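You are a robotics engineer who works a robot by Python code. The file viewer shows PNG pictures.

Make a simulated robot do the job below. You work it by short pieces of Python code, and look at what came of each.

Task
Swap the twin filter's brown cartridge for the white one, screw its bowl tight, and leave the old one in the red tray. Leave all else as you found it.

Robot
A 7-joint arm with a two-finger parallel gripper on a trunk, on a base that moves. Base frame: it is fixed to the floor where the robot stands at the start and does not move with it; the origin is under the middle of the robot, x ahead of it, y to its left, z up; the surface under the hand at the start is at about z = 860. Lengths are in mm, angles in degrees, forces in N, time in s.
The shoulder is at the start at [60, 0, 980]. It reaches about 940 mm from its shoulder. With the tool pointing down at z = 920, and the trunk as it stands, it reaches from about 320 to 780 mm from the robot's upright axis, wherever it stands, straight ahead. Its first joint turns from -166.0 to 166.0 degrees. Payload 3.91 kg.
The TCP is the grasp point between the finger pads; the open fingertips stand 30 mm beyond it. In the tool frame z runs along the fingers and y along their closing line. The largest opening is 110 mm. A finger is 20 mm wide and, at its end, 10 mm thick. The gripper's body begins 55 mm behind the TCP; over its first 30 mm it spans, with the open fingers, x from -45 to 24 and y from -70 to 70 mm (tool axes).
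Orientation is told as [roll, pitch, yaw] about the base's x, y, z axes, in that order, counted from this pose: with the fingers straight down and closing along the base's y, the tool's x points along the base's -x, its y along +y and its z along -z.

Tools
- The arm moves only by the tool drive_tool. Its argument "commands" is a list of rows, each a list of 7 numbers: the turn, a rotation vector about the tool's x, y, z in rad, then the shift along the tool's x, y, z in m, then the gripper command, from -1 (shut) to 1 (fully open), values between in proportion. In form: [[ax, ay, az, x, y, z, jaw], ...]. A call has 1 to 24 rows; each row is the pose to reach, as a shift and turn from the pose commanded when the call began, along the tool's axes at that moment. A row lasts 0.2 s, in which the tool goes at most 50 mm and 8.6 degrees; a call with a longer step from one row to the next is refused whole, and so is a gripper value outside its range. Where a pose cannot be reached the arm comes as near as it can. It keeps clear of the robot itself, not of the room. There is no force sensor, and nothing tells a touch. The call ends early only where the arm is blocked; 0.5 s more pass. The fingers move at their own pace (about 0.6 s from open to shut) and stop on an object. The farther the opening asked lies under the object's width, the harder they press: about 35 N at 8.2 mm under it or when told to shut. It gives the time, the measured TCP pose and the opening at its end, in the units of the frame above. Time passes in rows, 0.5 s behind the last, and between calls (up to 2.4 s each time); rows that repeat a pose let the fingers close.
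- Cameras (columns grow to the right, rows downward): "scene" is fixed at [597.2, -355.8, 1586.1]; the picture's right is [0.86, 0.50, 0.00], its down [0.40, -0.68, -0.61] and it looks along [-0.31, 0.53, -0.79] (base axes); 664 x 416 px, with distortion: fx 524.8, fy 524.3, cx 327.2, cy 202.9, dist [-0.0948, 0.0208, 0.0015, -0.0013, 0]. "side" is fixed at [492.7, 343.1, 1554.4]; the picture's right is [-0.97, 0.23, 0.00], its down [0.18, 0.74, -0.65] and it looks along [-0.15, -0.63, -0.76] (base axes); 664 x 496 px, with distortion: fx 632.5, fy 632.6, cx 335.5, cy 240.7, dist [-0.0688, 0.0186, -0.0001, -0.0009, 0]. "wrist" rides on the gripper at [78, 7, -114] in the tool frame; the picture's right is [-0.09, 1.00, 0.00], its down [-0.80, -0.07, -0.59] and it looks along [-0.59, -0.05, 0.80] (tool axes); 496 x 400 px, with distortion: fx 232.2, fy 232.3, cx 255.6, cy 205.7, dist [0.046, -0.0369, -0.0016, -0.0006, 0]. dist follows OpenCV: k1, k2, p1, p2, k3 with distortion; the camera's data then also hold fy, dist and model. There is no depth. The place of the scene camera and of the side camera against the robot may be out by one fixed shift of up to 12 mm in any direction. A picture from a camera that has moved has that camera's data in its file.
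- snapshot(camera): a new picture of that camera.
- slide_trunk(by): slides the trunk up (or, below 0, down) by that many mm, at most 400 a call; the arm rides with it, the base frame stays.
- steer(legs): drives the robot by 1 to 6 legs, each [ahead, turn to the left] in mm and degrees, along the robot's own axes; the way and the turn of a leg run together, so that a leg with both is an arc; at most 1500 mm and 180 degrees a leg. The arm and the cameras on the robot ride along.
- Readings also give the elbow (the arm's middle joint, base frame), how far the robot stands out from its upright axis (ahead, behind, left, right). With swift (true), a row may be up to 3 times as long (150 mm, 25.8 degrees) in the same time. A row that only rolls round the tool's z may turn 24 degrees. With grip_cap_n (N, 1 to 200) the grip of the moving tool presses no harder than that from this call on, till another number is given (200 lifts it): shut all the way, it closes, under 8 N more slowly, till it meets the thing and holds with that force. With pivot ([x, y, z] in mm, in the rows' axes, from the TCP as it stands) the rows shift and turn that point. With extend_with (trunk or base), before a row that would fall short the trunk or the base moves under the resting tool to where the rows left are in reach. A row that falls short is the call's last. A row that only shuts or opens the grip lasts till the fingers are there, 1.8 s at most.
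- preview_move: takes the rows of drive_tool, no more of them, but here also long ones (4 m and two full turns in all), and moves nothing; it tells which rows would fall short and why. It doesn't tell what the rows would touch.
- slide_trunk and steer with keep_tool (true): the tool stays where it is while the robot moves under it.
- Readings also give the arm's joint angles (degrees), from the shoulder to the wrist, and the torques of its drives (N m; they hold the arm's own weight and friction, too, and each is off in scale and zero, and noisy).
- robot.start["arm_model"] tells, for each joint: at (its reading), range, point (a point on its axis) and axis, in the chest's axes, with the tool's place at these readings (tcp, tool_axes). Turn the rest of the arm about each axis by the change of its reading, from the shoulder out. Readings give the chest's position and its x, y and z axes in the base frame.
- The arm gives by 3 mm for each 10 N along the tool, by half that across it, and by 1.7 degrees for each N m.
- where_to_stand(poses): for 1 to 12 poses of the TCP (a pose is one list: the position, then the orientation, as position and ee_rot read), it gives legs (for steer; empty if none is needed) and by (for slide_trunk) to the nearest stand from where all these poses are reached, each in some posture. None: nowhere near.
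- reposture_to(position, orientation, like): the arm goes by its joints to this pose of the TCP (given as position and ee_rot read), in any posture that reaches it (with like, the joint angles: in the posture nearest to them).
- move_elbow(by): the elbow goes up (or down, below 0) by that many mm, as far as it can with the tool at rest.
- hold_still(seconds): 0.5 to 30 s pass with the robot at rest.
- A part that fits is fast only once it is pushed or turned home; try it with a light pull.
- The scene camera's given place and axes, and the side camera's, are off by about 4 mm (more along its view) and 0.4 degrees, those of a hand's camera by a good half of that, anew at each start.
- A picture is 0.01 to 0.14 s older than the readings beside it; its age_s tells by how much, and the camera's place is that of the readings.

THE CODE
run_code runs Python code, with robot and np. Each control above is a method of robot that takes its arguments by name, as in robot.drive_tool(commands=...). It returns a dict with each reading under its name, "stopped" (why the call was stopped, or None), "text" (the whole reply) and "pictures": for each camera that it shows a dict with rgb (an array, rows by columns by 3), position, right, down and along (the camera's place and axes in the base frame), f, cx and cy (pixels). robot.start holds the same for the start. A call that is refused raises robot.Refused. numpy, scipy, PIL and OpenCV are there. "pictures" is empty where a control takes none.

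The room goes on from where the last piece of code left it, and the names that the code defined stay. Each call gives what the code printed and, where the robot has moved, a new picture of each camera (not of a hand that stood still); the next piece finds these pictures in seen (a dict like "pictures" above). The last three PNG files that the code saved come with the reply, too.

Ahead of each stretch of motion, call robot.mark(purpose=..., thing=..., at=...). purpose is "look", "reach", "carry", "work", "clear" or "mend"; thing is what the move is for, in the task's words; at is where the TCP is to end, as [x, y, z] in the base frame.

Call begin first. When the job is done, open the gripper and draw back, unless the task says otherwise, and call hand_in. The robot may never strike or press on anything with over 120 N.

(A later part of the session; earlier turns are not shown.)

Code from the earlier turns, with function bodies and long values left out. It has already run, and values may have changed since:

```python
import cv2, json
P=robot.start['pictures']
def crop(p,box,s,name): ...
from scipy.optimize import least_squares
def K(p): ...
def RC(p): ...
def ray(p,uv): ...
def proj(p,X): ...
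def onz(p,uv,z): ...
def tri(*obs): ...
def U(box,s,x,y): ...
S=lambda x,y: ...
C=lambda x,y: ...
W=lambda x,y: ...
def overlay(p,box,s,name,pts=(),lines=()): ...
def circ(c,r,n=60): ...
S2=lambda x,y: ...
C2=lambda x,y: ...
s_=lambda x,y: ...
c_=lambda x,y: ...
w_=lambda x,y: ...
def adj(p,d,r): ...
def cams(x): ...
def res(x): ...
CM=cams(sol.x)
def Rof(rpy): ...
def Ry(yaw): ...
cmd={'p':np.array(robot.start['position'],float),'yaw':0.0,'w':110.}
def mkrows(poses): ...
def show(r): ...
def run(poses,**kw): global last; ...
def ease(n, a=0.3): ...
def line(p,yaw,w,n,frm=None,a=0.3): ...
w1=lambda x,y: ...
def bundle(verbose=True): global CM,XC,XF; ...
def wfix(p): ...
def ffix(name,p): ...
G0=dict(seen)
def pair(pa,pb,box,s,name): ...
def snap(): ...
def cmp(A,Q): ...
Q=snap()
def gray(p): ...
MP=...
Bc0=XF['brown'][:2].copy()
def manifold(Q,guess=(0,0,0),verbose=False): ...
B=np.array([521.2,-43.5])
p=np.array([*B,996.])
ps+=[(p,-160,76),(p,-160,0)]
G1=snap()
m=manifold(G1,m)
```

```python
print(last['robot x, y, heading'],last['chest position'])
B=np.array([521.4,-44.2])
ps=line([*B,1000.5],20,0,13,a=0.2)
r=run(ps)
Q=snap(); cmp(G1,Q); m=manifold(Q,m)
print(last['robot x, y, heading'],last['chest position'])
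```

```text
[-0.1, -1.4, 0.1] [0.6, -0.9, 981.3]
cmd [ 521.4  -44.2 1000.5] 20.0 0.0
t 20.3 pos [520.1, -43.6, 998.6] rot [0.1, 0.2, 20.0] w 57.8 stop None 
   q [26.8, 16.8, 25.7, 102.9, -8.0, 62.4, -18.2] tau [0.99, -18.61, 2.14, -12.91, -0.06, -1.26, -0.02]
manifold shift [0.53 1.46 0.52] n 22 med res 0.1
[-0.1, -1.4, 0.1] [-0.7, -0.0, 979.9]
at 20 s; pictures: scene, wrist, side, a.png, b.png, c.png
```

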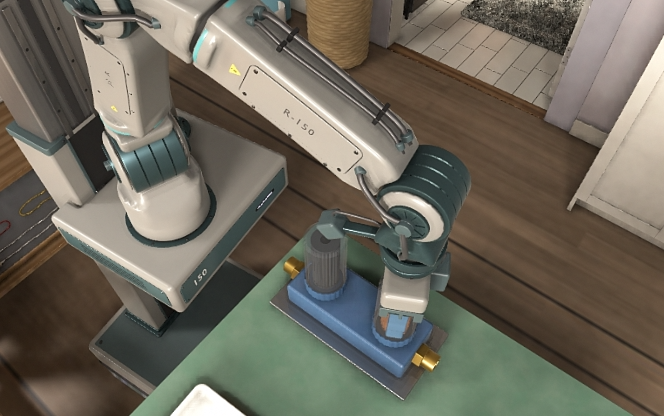

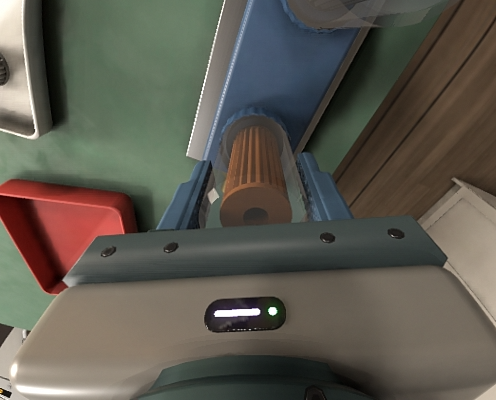

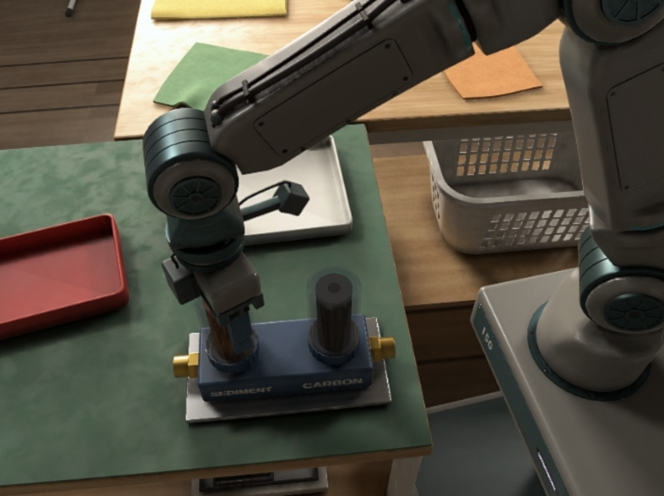

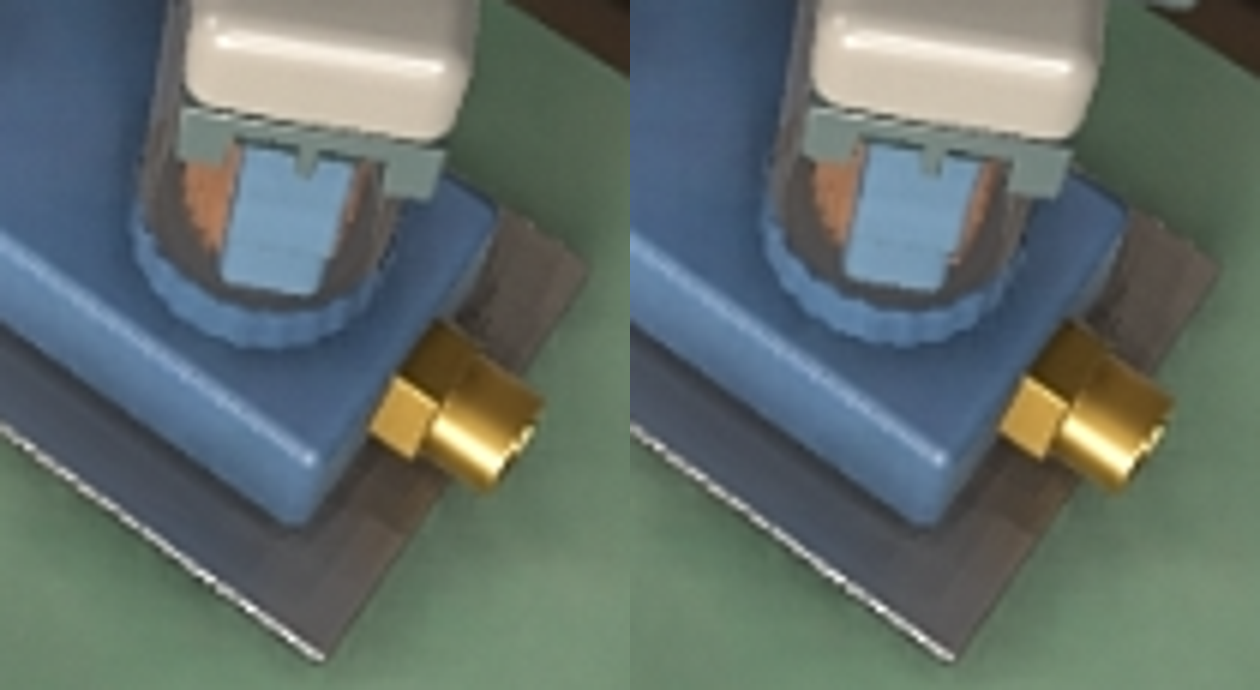

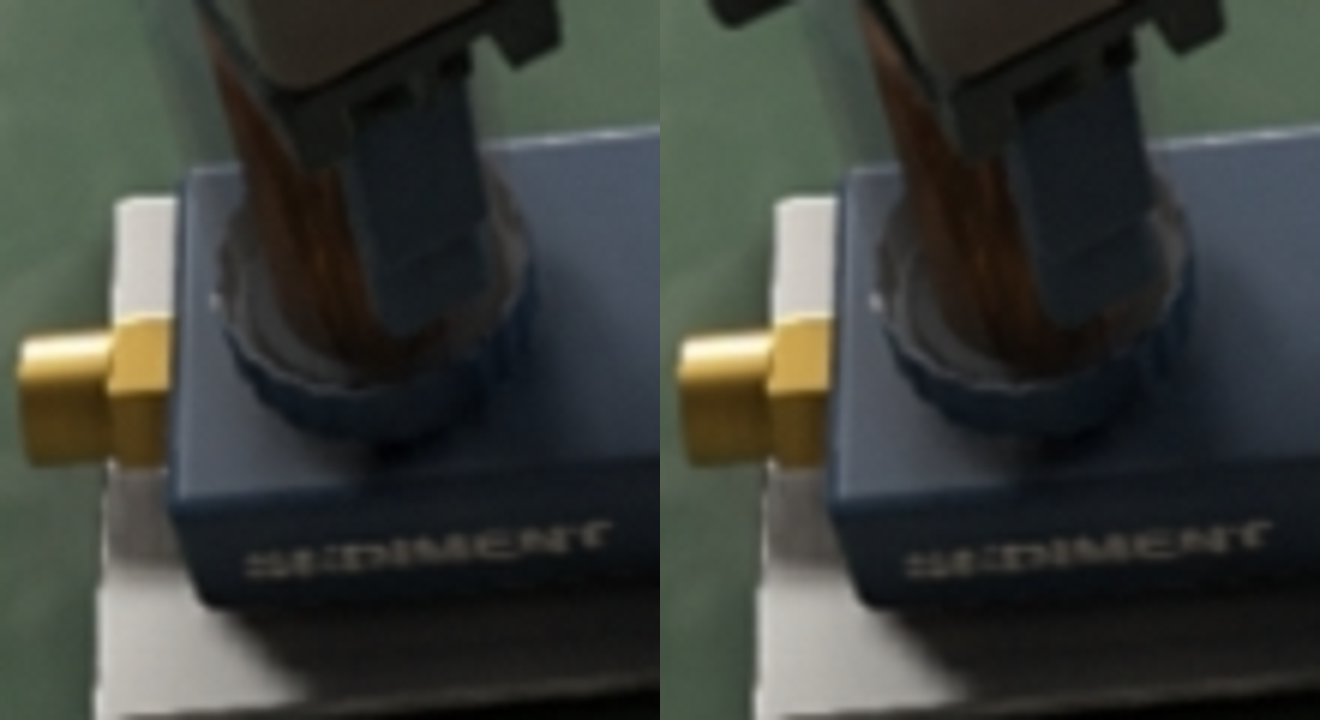

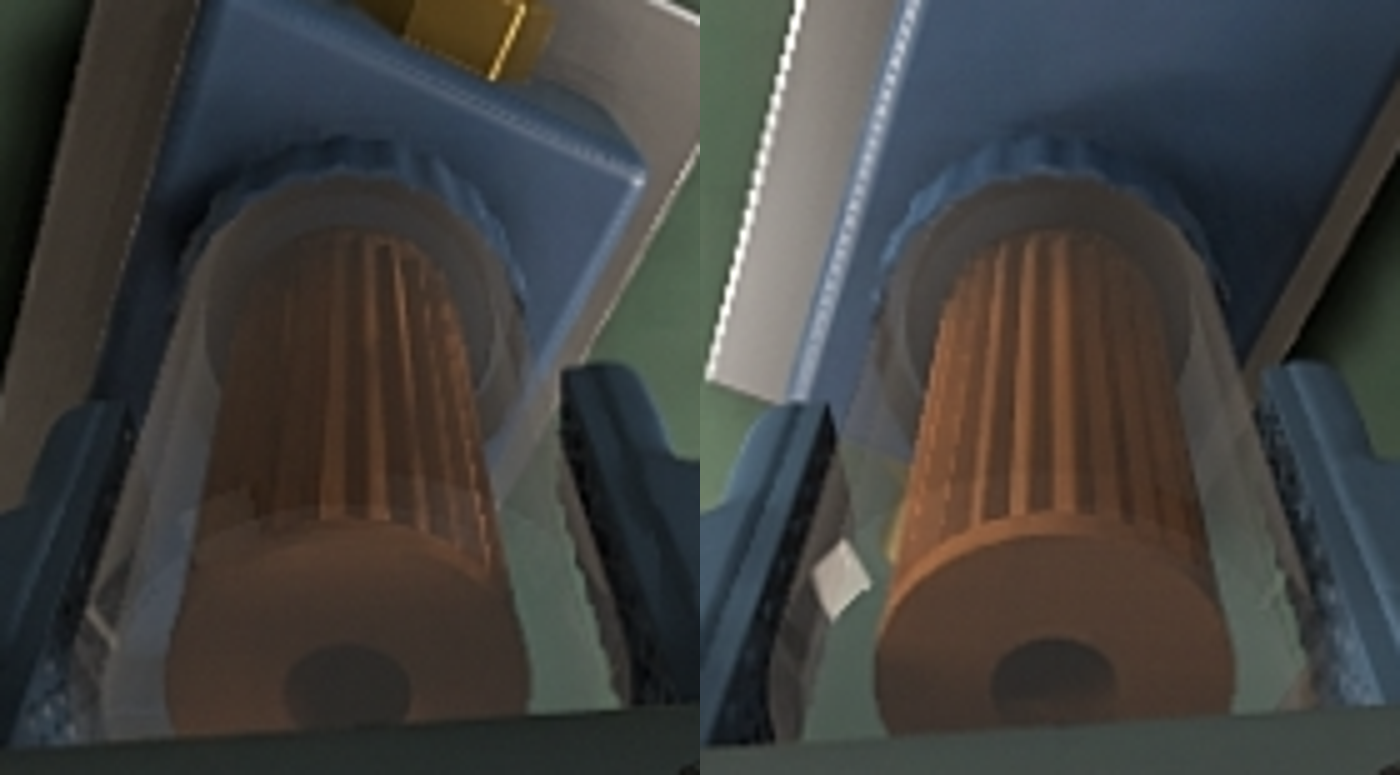

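```python
B=np.array([521.3,-43.9])
ps=line([*B,1002],160,0,11,a=0.2)
r=run(ps)
Q=snap(); cmp(G1,Q); m=manifold(Q,m)
print(last['robot x, y, heading'],last['chest position'])
```

```text
cmd [ 521.3  -43.9 1002. ] 160.0 0.0
t 22.8 pos [521.7, -44.4, 999.4] rot [0.2, 0.3, 160.3] w 57.8 stop None 
   q [46.7, 21.9, 52.1, 102.9, -19.3, 64.4, -148.4] tau [-0.54, -16.67, 5.56, -11.72, 0.25, -0.15, 0.02]
manifold shift [0.56 1.49 0.52] n 22 med res 0.1
[-0.1, -1.4, 0.1] [-0.2, -0.3, 979.5]
at 23 s; pictures: scene, wrist, side, a.png, b.png, c.png
```

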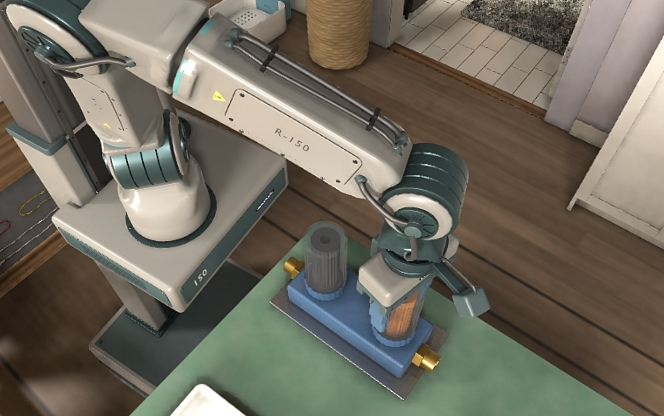

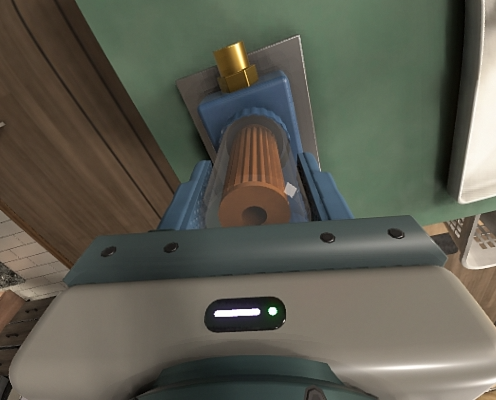

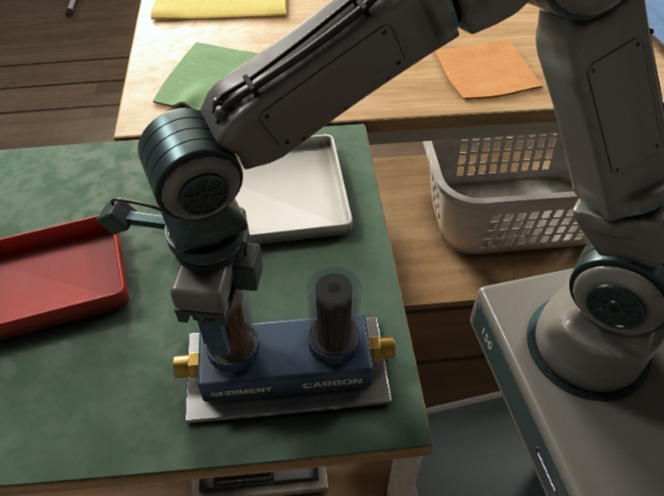

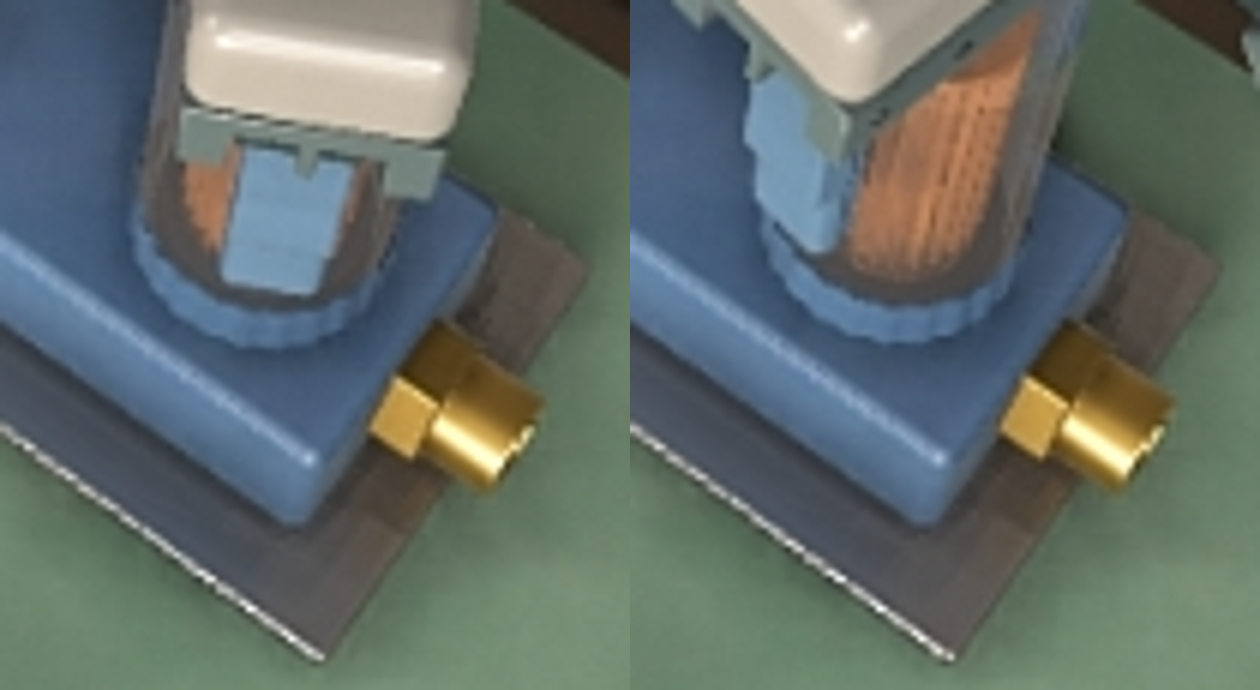

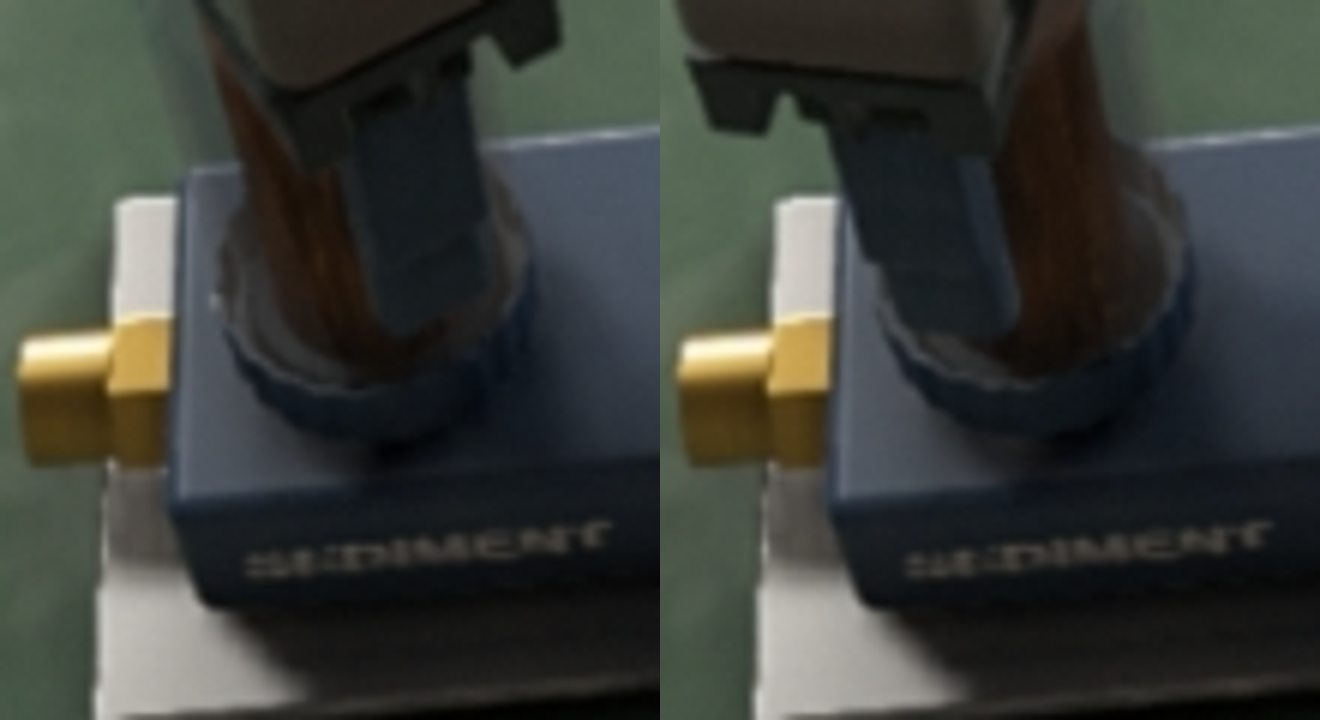

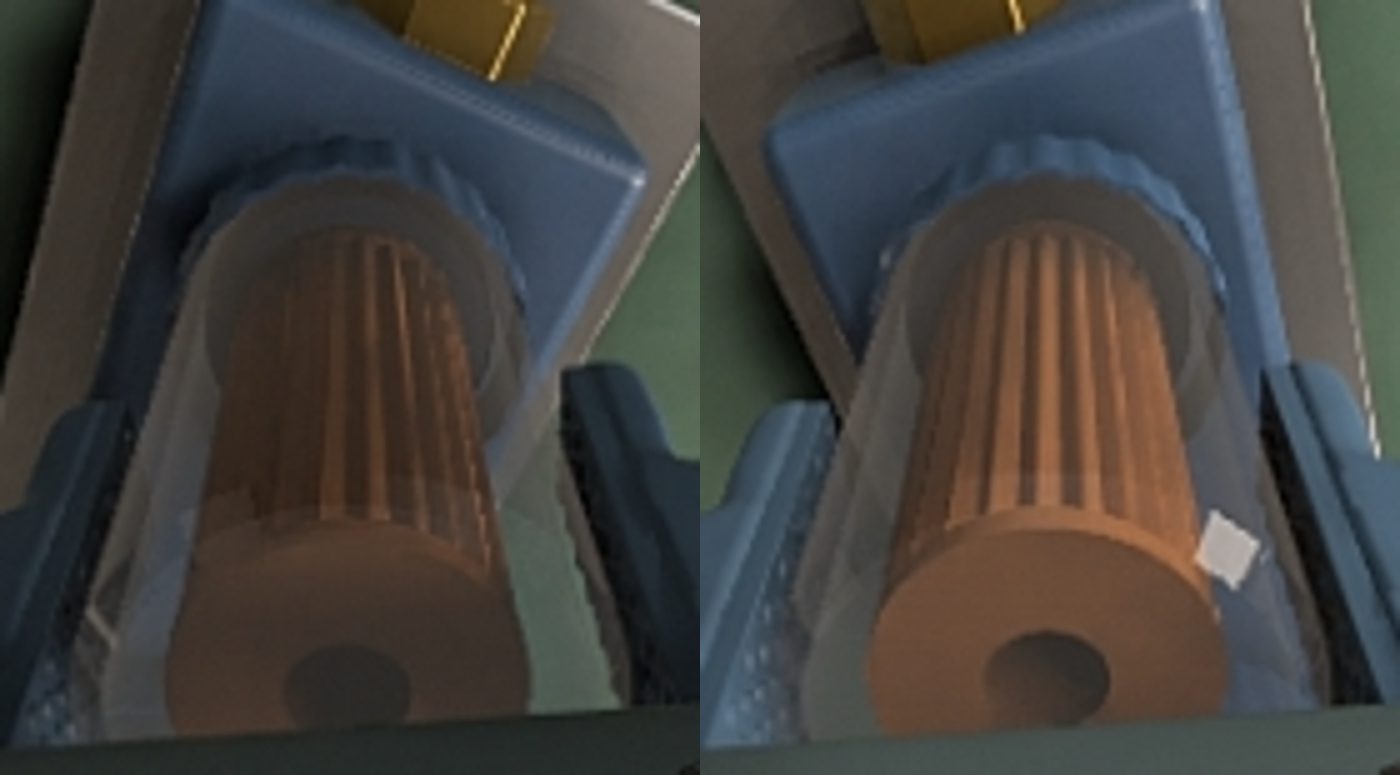

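```python
B=np.array([521.3,-43.9])
robot.mark(purpose='work',thing='unscrew the bowl',at=[521.3,-43.9,1003])
p=np.array([*B,998.5])
ps=[(p,160,76),(p,160,76)]
ps+=line(p,-160,76,17,frm=(p,160,76),a=0.18)
ps+=[(p,-160,76),(p,-160,0)]
r=run(ps)
G2=snap()
ps=line([*B,1003],-40,0,10,a=0.2)
r=run(ps)
Q=snap(); cmp(G2,Q); m=manifold(Q,m)
```

```text
cmd [521.3 -43.9 998.5] -160 0
t 28.3 pos [521.3, -44.0, 999.4] rot [-0.1, 0.0, -160.1] w 56.0 stop None 
   q [1.7, 15.4, -4.4, 102.9, 1.3, 61.8, 153.5] tau [0.02, -15.87, 0.23, -9.11, 0.0, -0.23, 0.02]
cmd [ 521.3  -43.9 1003. ] -40.0 0.0
t 30.8 pos [519.5, -43.5, 999.9] rot [0.1, 0.0, -40.0] w 56.0 stop None 
   q [17.2, 15.5, 14.1, 102.9, -4.2, 62.1, 38.2] tau [0.27, -20.84, 1.79, -13.23, 0.0, -0.68, -0.02]
manifold shift [0.55 1.51 0.52] n 21 med res 0.1
at 31 s; pictures: scene, wrist, side, a.png, b.png, c.png
```

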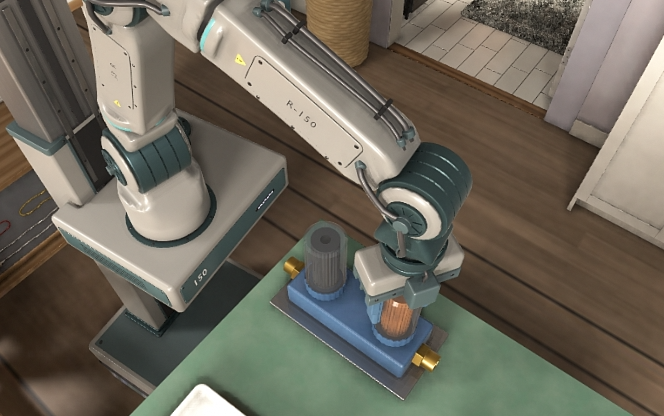

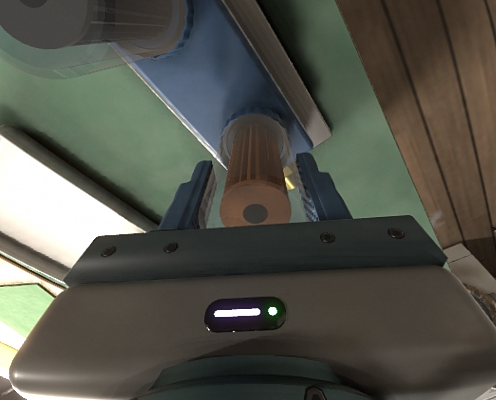

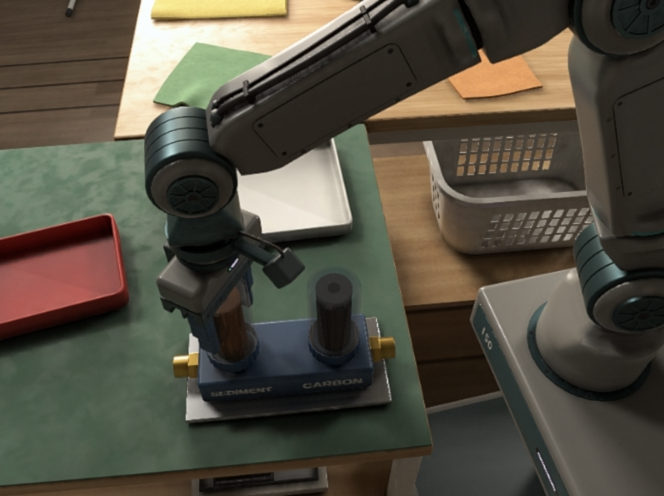

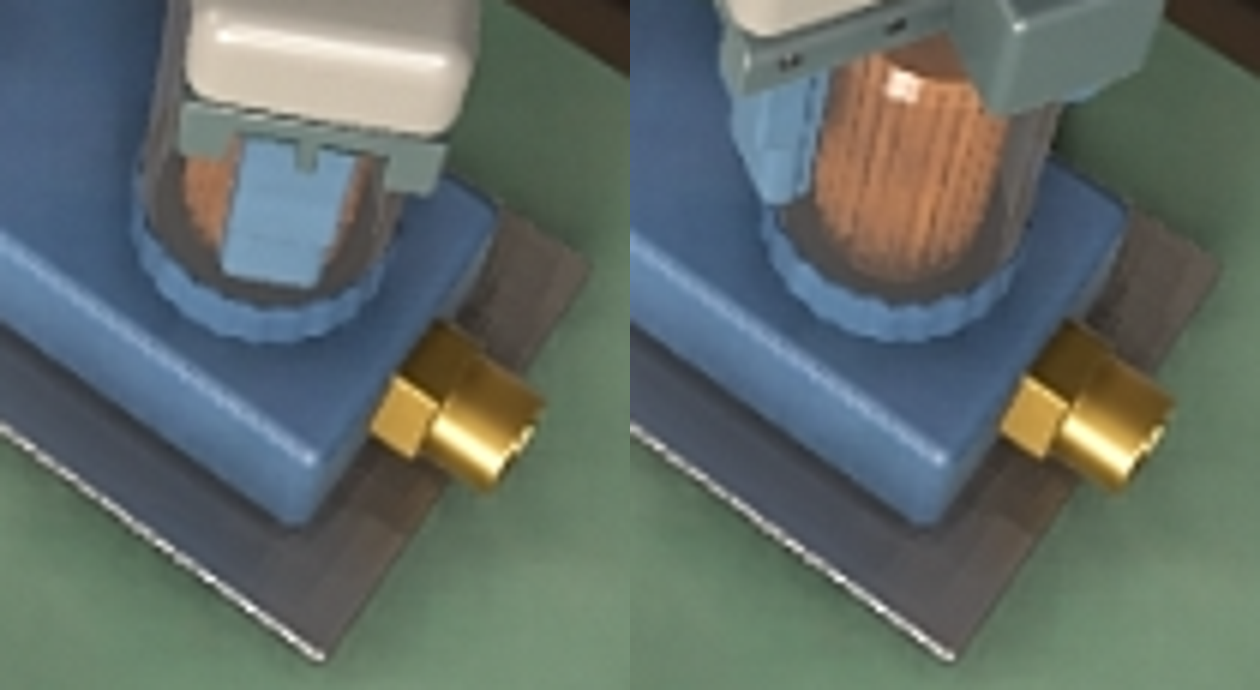

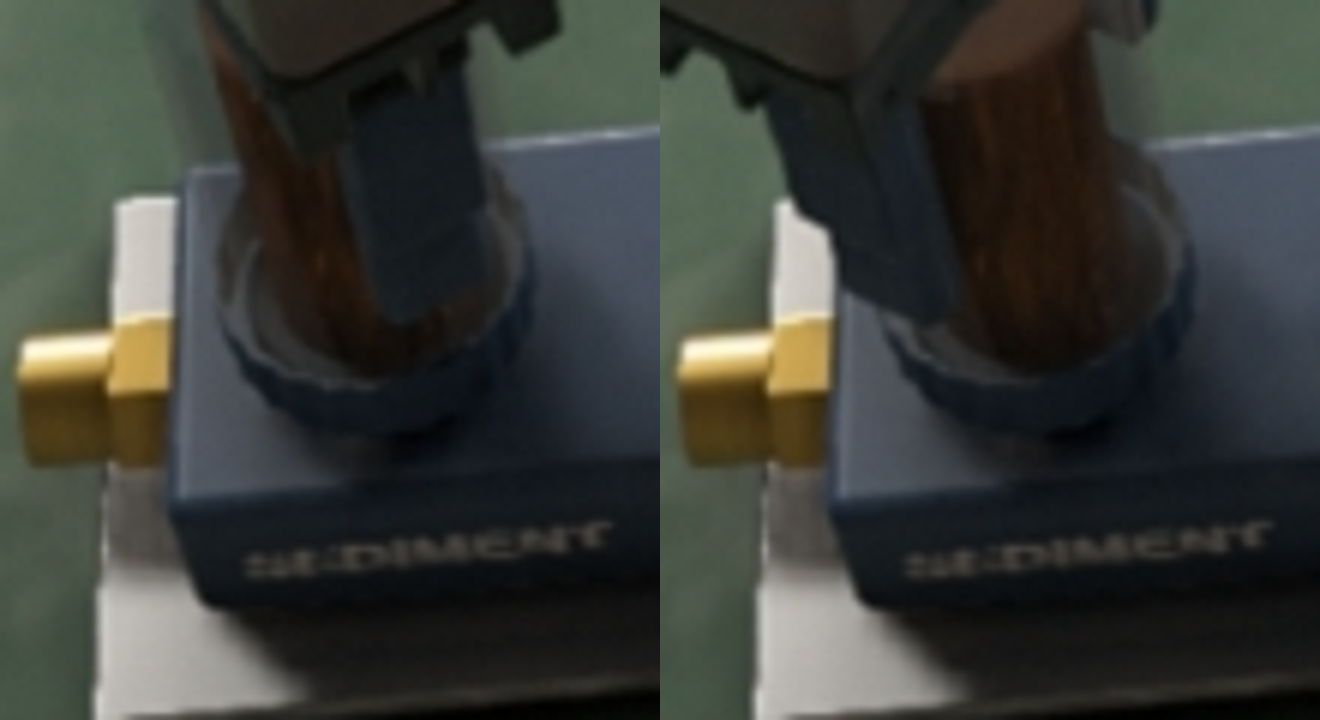

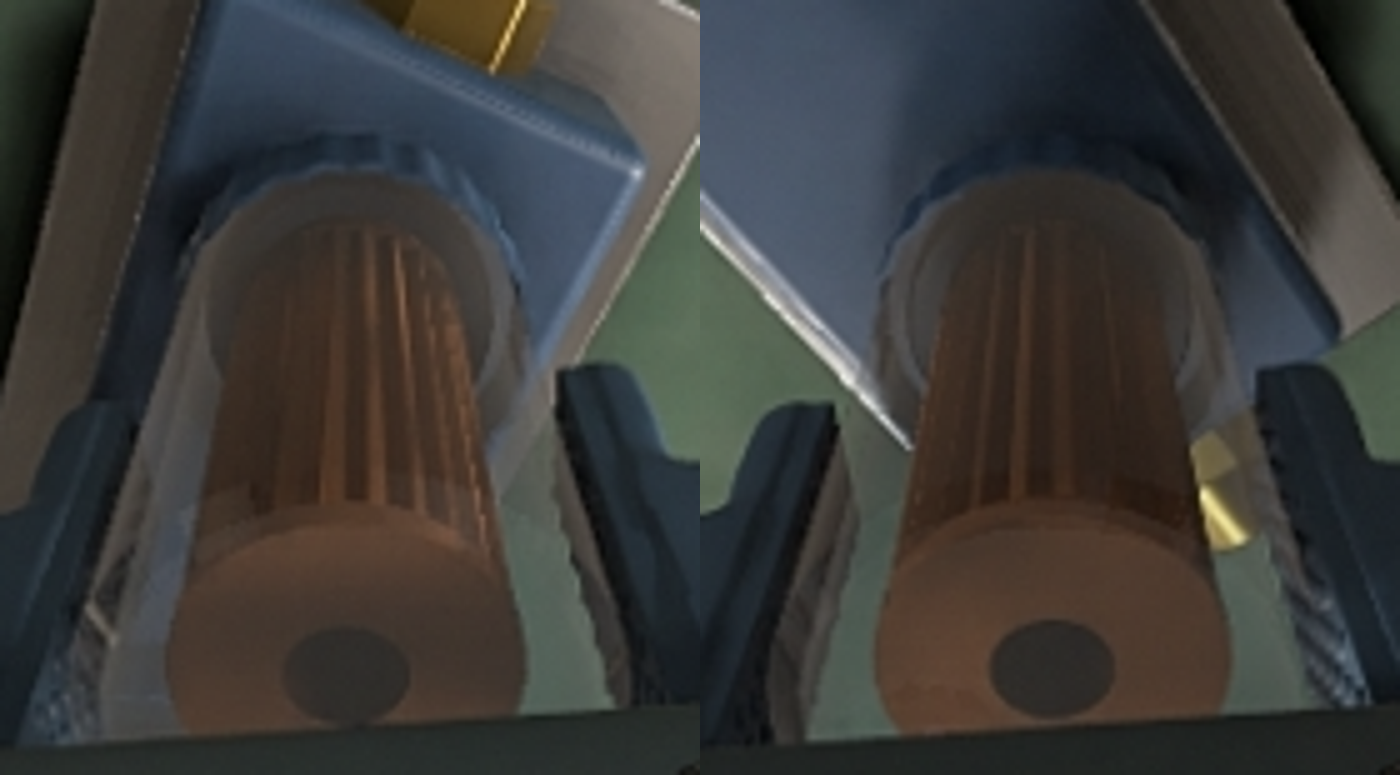

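```python
B=np.array([521.0,-43.8])
ps=line([*B,1004.2],160,0,14,a=0.2)
r=run(ps)
Q=snap(); cmp(G2,Q); m=manifold(Q,m)
```

```text
cmd [ 521.   -43.8 1004.2] 160.0 0.0
t 33.8 pos [522.1, -44.1, 1001.8] rot [0.0, 0.0, 159.9] w 56.0 stop None 
   q [45.6, 21.2, 50.4, 102.7, -18.0, 64.5, -149.1] tau [-0.48, -17.0, 5.29, -11.64, 0.33, -0.39, -0.06]
manifold shift [0.57 1.58 0.53] n 22 med res 0.08
at 34 s; pictures: scene, wrist, side, a.png, b.png, c.png
```

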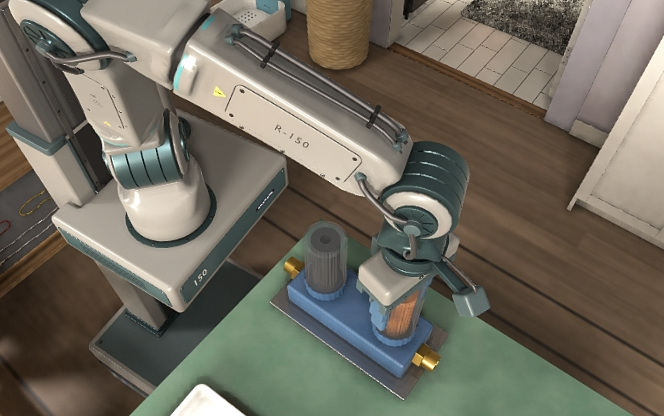

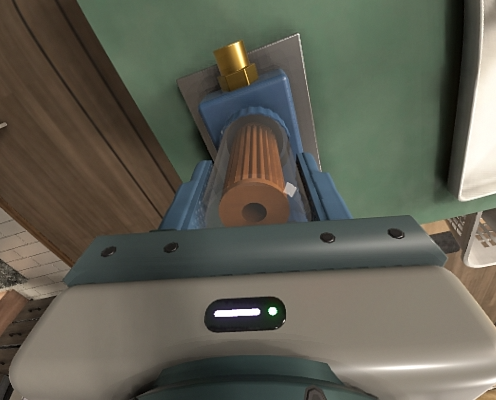

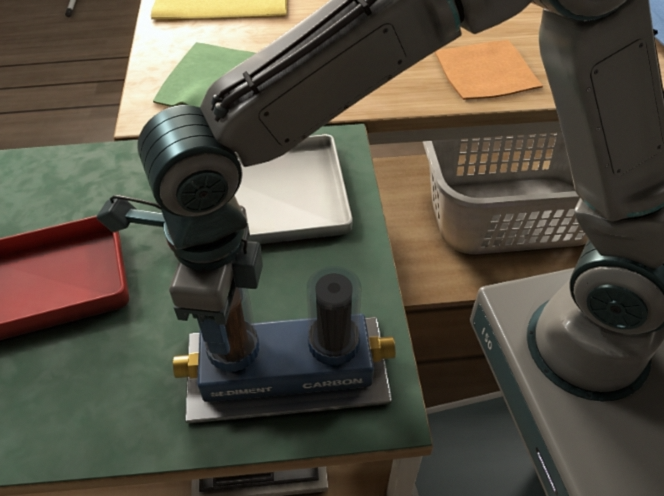

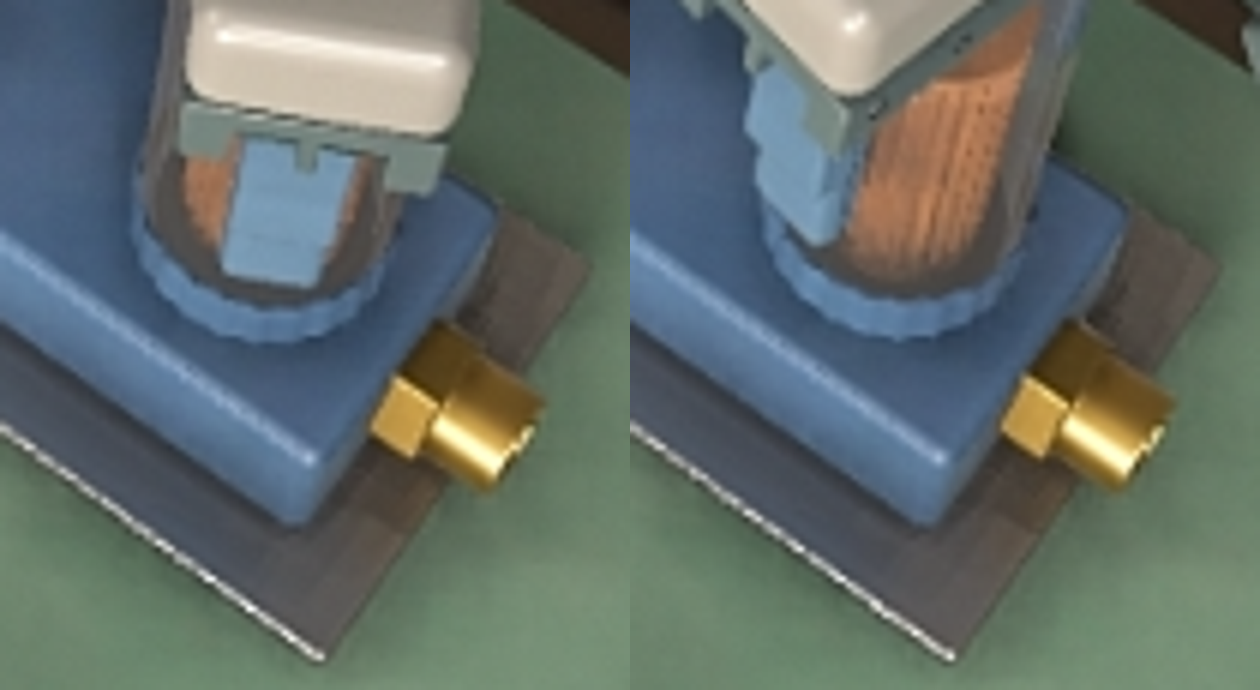

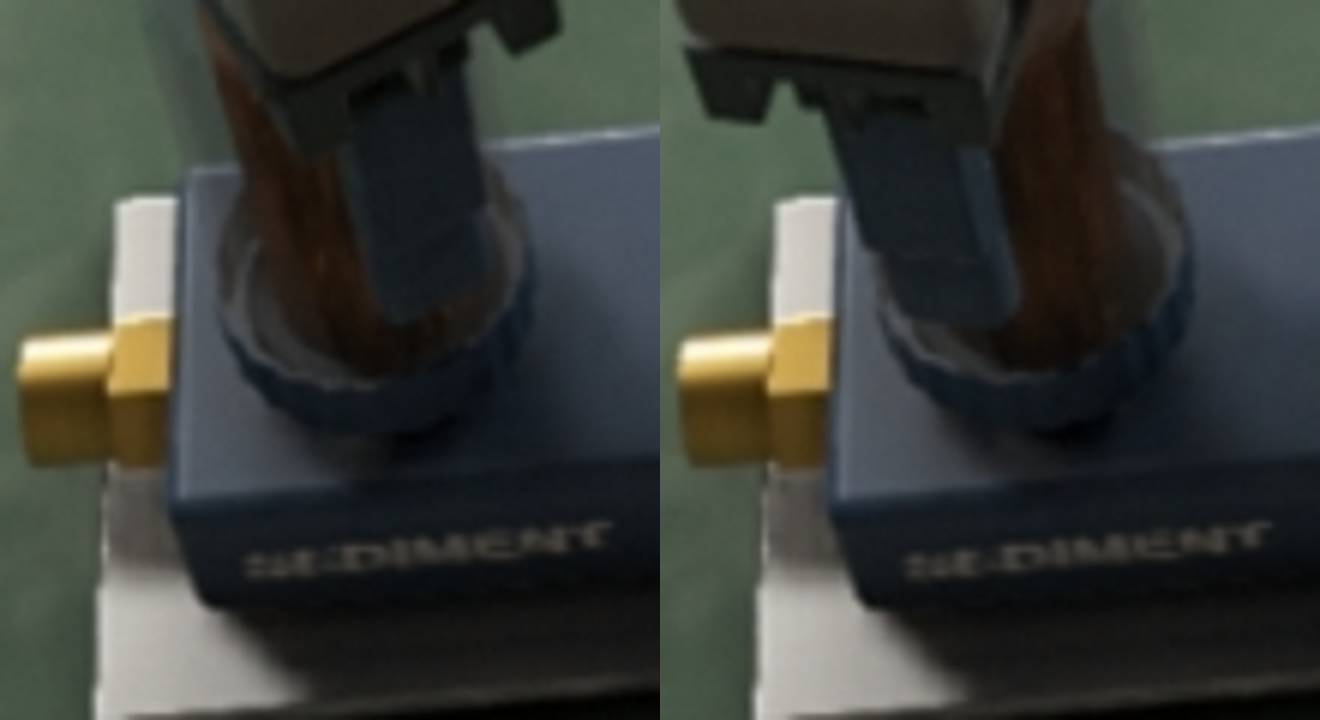

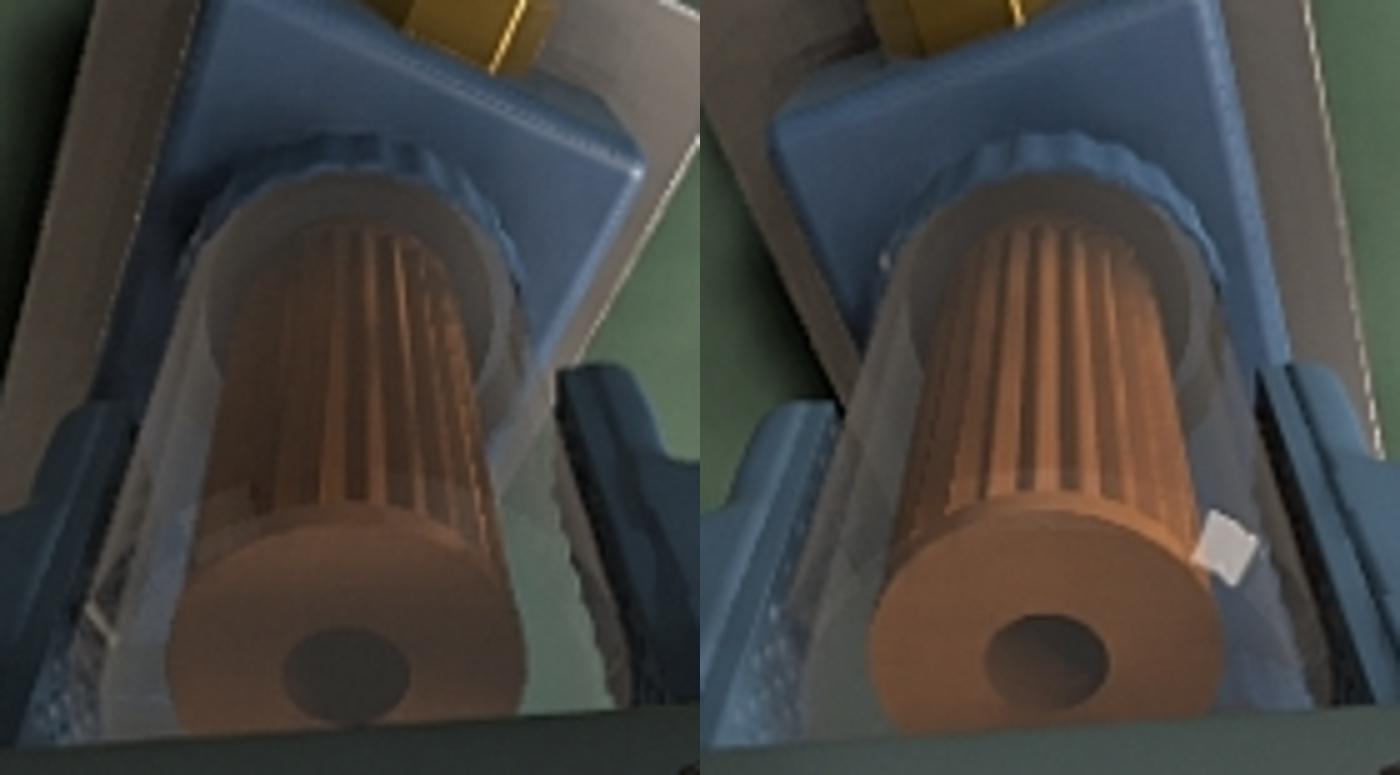

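```python
B=np.array([521.2,-43.8])
robot.mark(purpose='work',thing='unscrew the bowl',at=[521.2,-43.8,1005])
p=np.array([*B,1001.])
ps=[(p,160,76),(p,160,76)]
ps+=line(p,-160,76,17,frm=(p,160,76),a=0.18)
ps+=[(p,-160,76),(p,-160,0)]
r=run(ps)
G3=snap()
ps=line([*B,1005.5],-10,0,11,a=0.2)
r=run(ps)
Q=snap(); cmp(G3,Q); m=manifold(Q,m)
```

```text
cmd [ 521.2  -43.8 1001. ] -160 0
t 39.4 pos [521.8, -43.5, 1003.0] rot [-0.1, 0.1, -160.2] w 57.5 stop None 
   q [2.0, 15.1, -4.1, 102.4, 1.3, 62.4, 153.5] tau [0.25, -12.83, 0.12, -7.31, 0.04, -0.08, 0.02]
cmd [ 521.2  -43.8 1005.5] -10.0 0.0
t 42.0 pos [521.4, -43.5, 1006.4] rot [0.0, 0.3, -10.1] w 57.5 stop None 
   q [20.3, 15.6, 18.0, 102.1, -5.4, 63.3, 9.5] tau [0.35, -15.21, 1.3, -8.14, -0.07, -0.11, 0.01]
manifold shift [0.57 1.58 0.52] n 23 med res 0.08
at 42 s; pictures: scene, wrist, side, a.png, b.png, c.png
```

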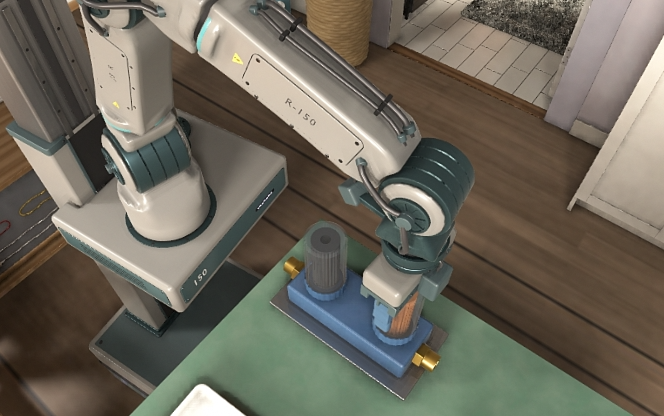

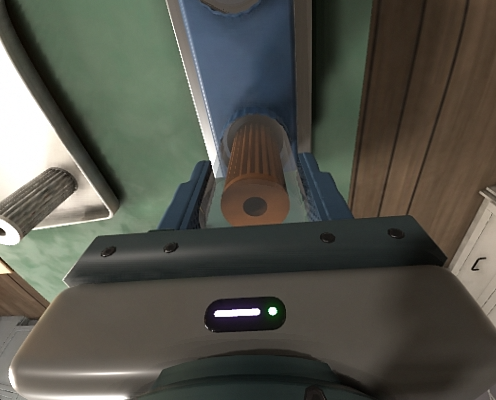

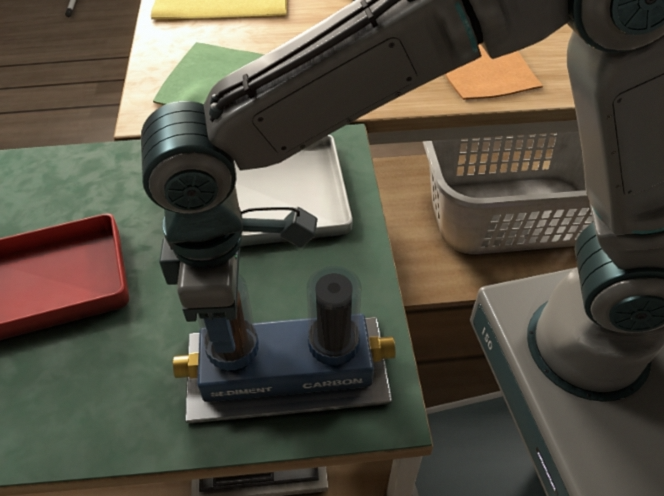

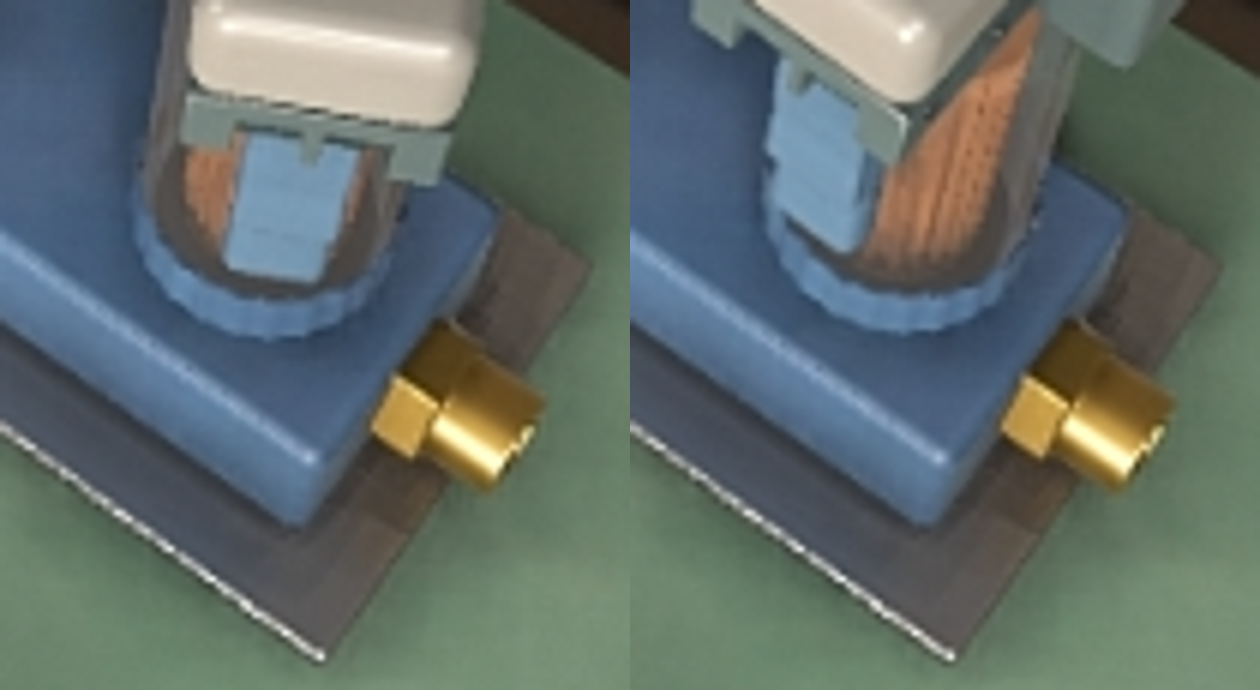

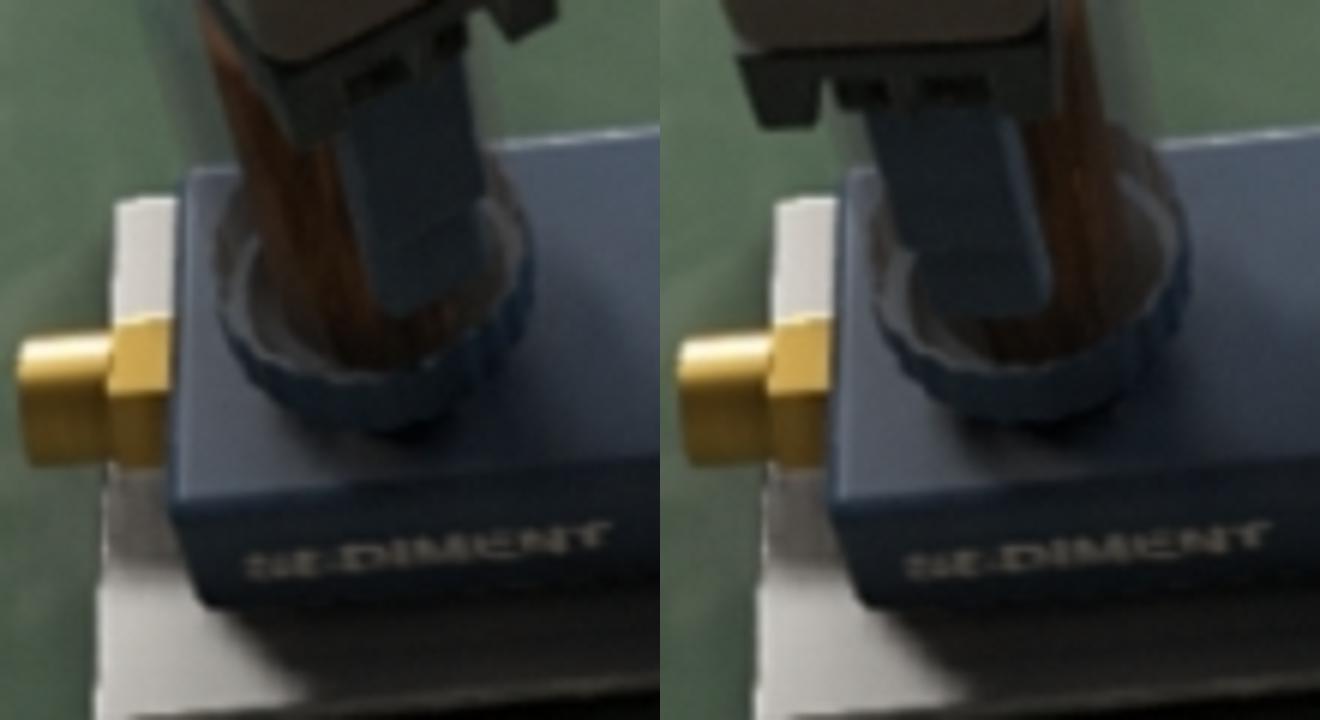

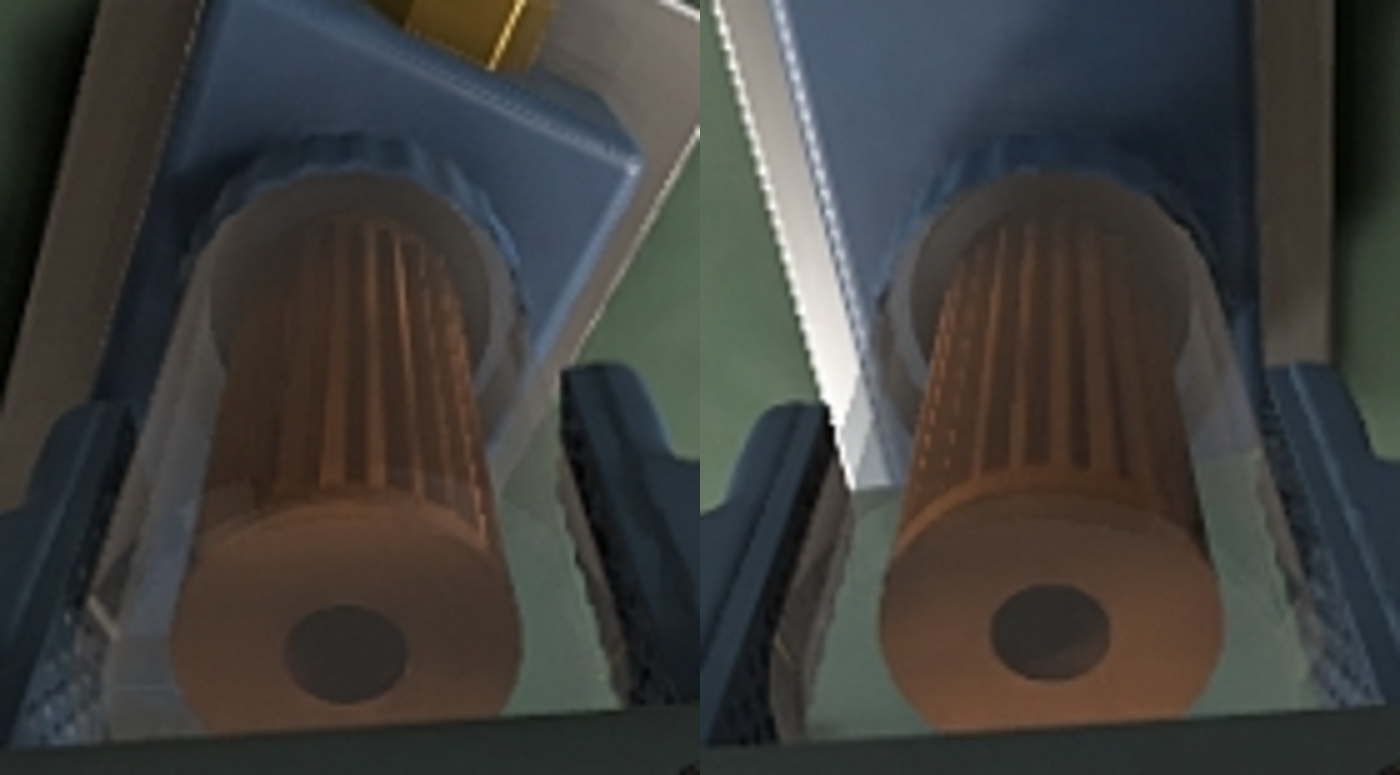

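```python
def path(wps,yaw,w,rad=40,vmax=38,acc=3,yawspan=(0,1),wspan=(0,1),n=None):
    pts=[cmd['p'].copy()]+[np.array(p,float) for p in wps]
    D=[pts[0]]
    for i in range(1,len(pts)-1):
        a,b,c=pts[i-1:i+2]; r_=rad[i-1] if hasattr(rad,'__len__') else rad
        la,lc=np.linalg.norm(a-b),np.linalg.norm(c-b)
        ra=min(r_,la*(1 if i==1 else .5)); rc=min(r_,lc*(1 if i==len(pts)-2 else .5))
        A=b+(a-b)/la*ra; Cc=b+(c-b)/lc*rc
        D+= [(1-s)**2*A+2*s*(1-s)*b+s*s*Cc for s in np.linspace(0,1,30)]
    D.append(pts[-1]); D=np.array(D); sl=np.r_[0,np.cumsum(np.linalg.norm(np.diff(D,axis=0),axis=1))]
    Ltot=sl[-1]
    if n is None: n=int(np.ceil(Ltot/vmax+acc))
    S_=ease(n,min(.5,acc/n)); out=[]
    for i,s in enumerate(S_):
        p=np.array([np.interp(s*Ltot,sl,D[:,k]) for k in range(3)]); tt=(i+1)/n
        fy=np.clip((tt-yawspan[0])/(yawspan[1]-yawspan[0]),0,1); fw=np.clip((tt-wspan[0])/(wspan[1]-wspan[0]),0,1)
        out.append((p,cmd['yaw']+(yaw-cmd['yaw'])*fy,cmd['w']+(w-cmd['w'])*fw))
    return out
def dump(ps):
    for p,y,w in ps: print(p.round(1),round(y,1),round(w,1))
T=np.array([405,-305.])
ps=path([[*B,1165],[*T,1120],[*T,985]],-60,0,rad=[45,70],yawspan=(.35,.95))
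dump(ps); print(robot.preview_move(commands=mkrows(ps))['text'])
```

```text
[ 521.2  -43.8 1011.6] -10.0 0.0
[ 521.2  -43.8 1029.7] -10.0 0.0
[ 521.2  -43.8 1059.9] -10.0 0.0
[ 521.2  -43.8 1096. ] -10.0 0.0
[ 520.8  -44.7 1132.1] -10.0 0.0
[ 511.9  -64.8 1157.8] -10.0 0.0
[ 497.3  -97.5 1155.7] -13.2 0.0
[ 482.8 -130.1 1150.1] -17.9 0.0
[ 468.3 -162.7 1144.5] -22.5 0.0
[ 453.8 -195.3 1138.9] -27.1 0.0
[ 439.3 -228.  1133.3] -31.8 0.0
[ 424.9 -260.2 1125.9] -36.4 0.0
[ 412.6 -287.9 1106.9] -41.0 0.0
[ 406.1 -302.6 1075. ] -45.6 0.0
[ 405. -305. 1039.] -50.3 0.0
[ 405. -305. 1009.] -54.9 0.0
[ 405. -305.  991.] -59.5 0.0
[ 405. -305.  985.] -60.0 0.0
every row is in reach
at 42 s; pictures: scene, wrist, side
```

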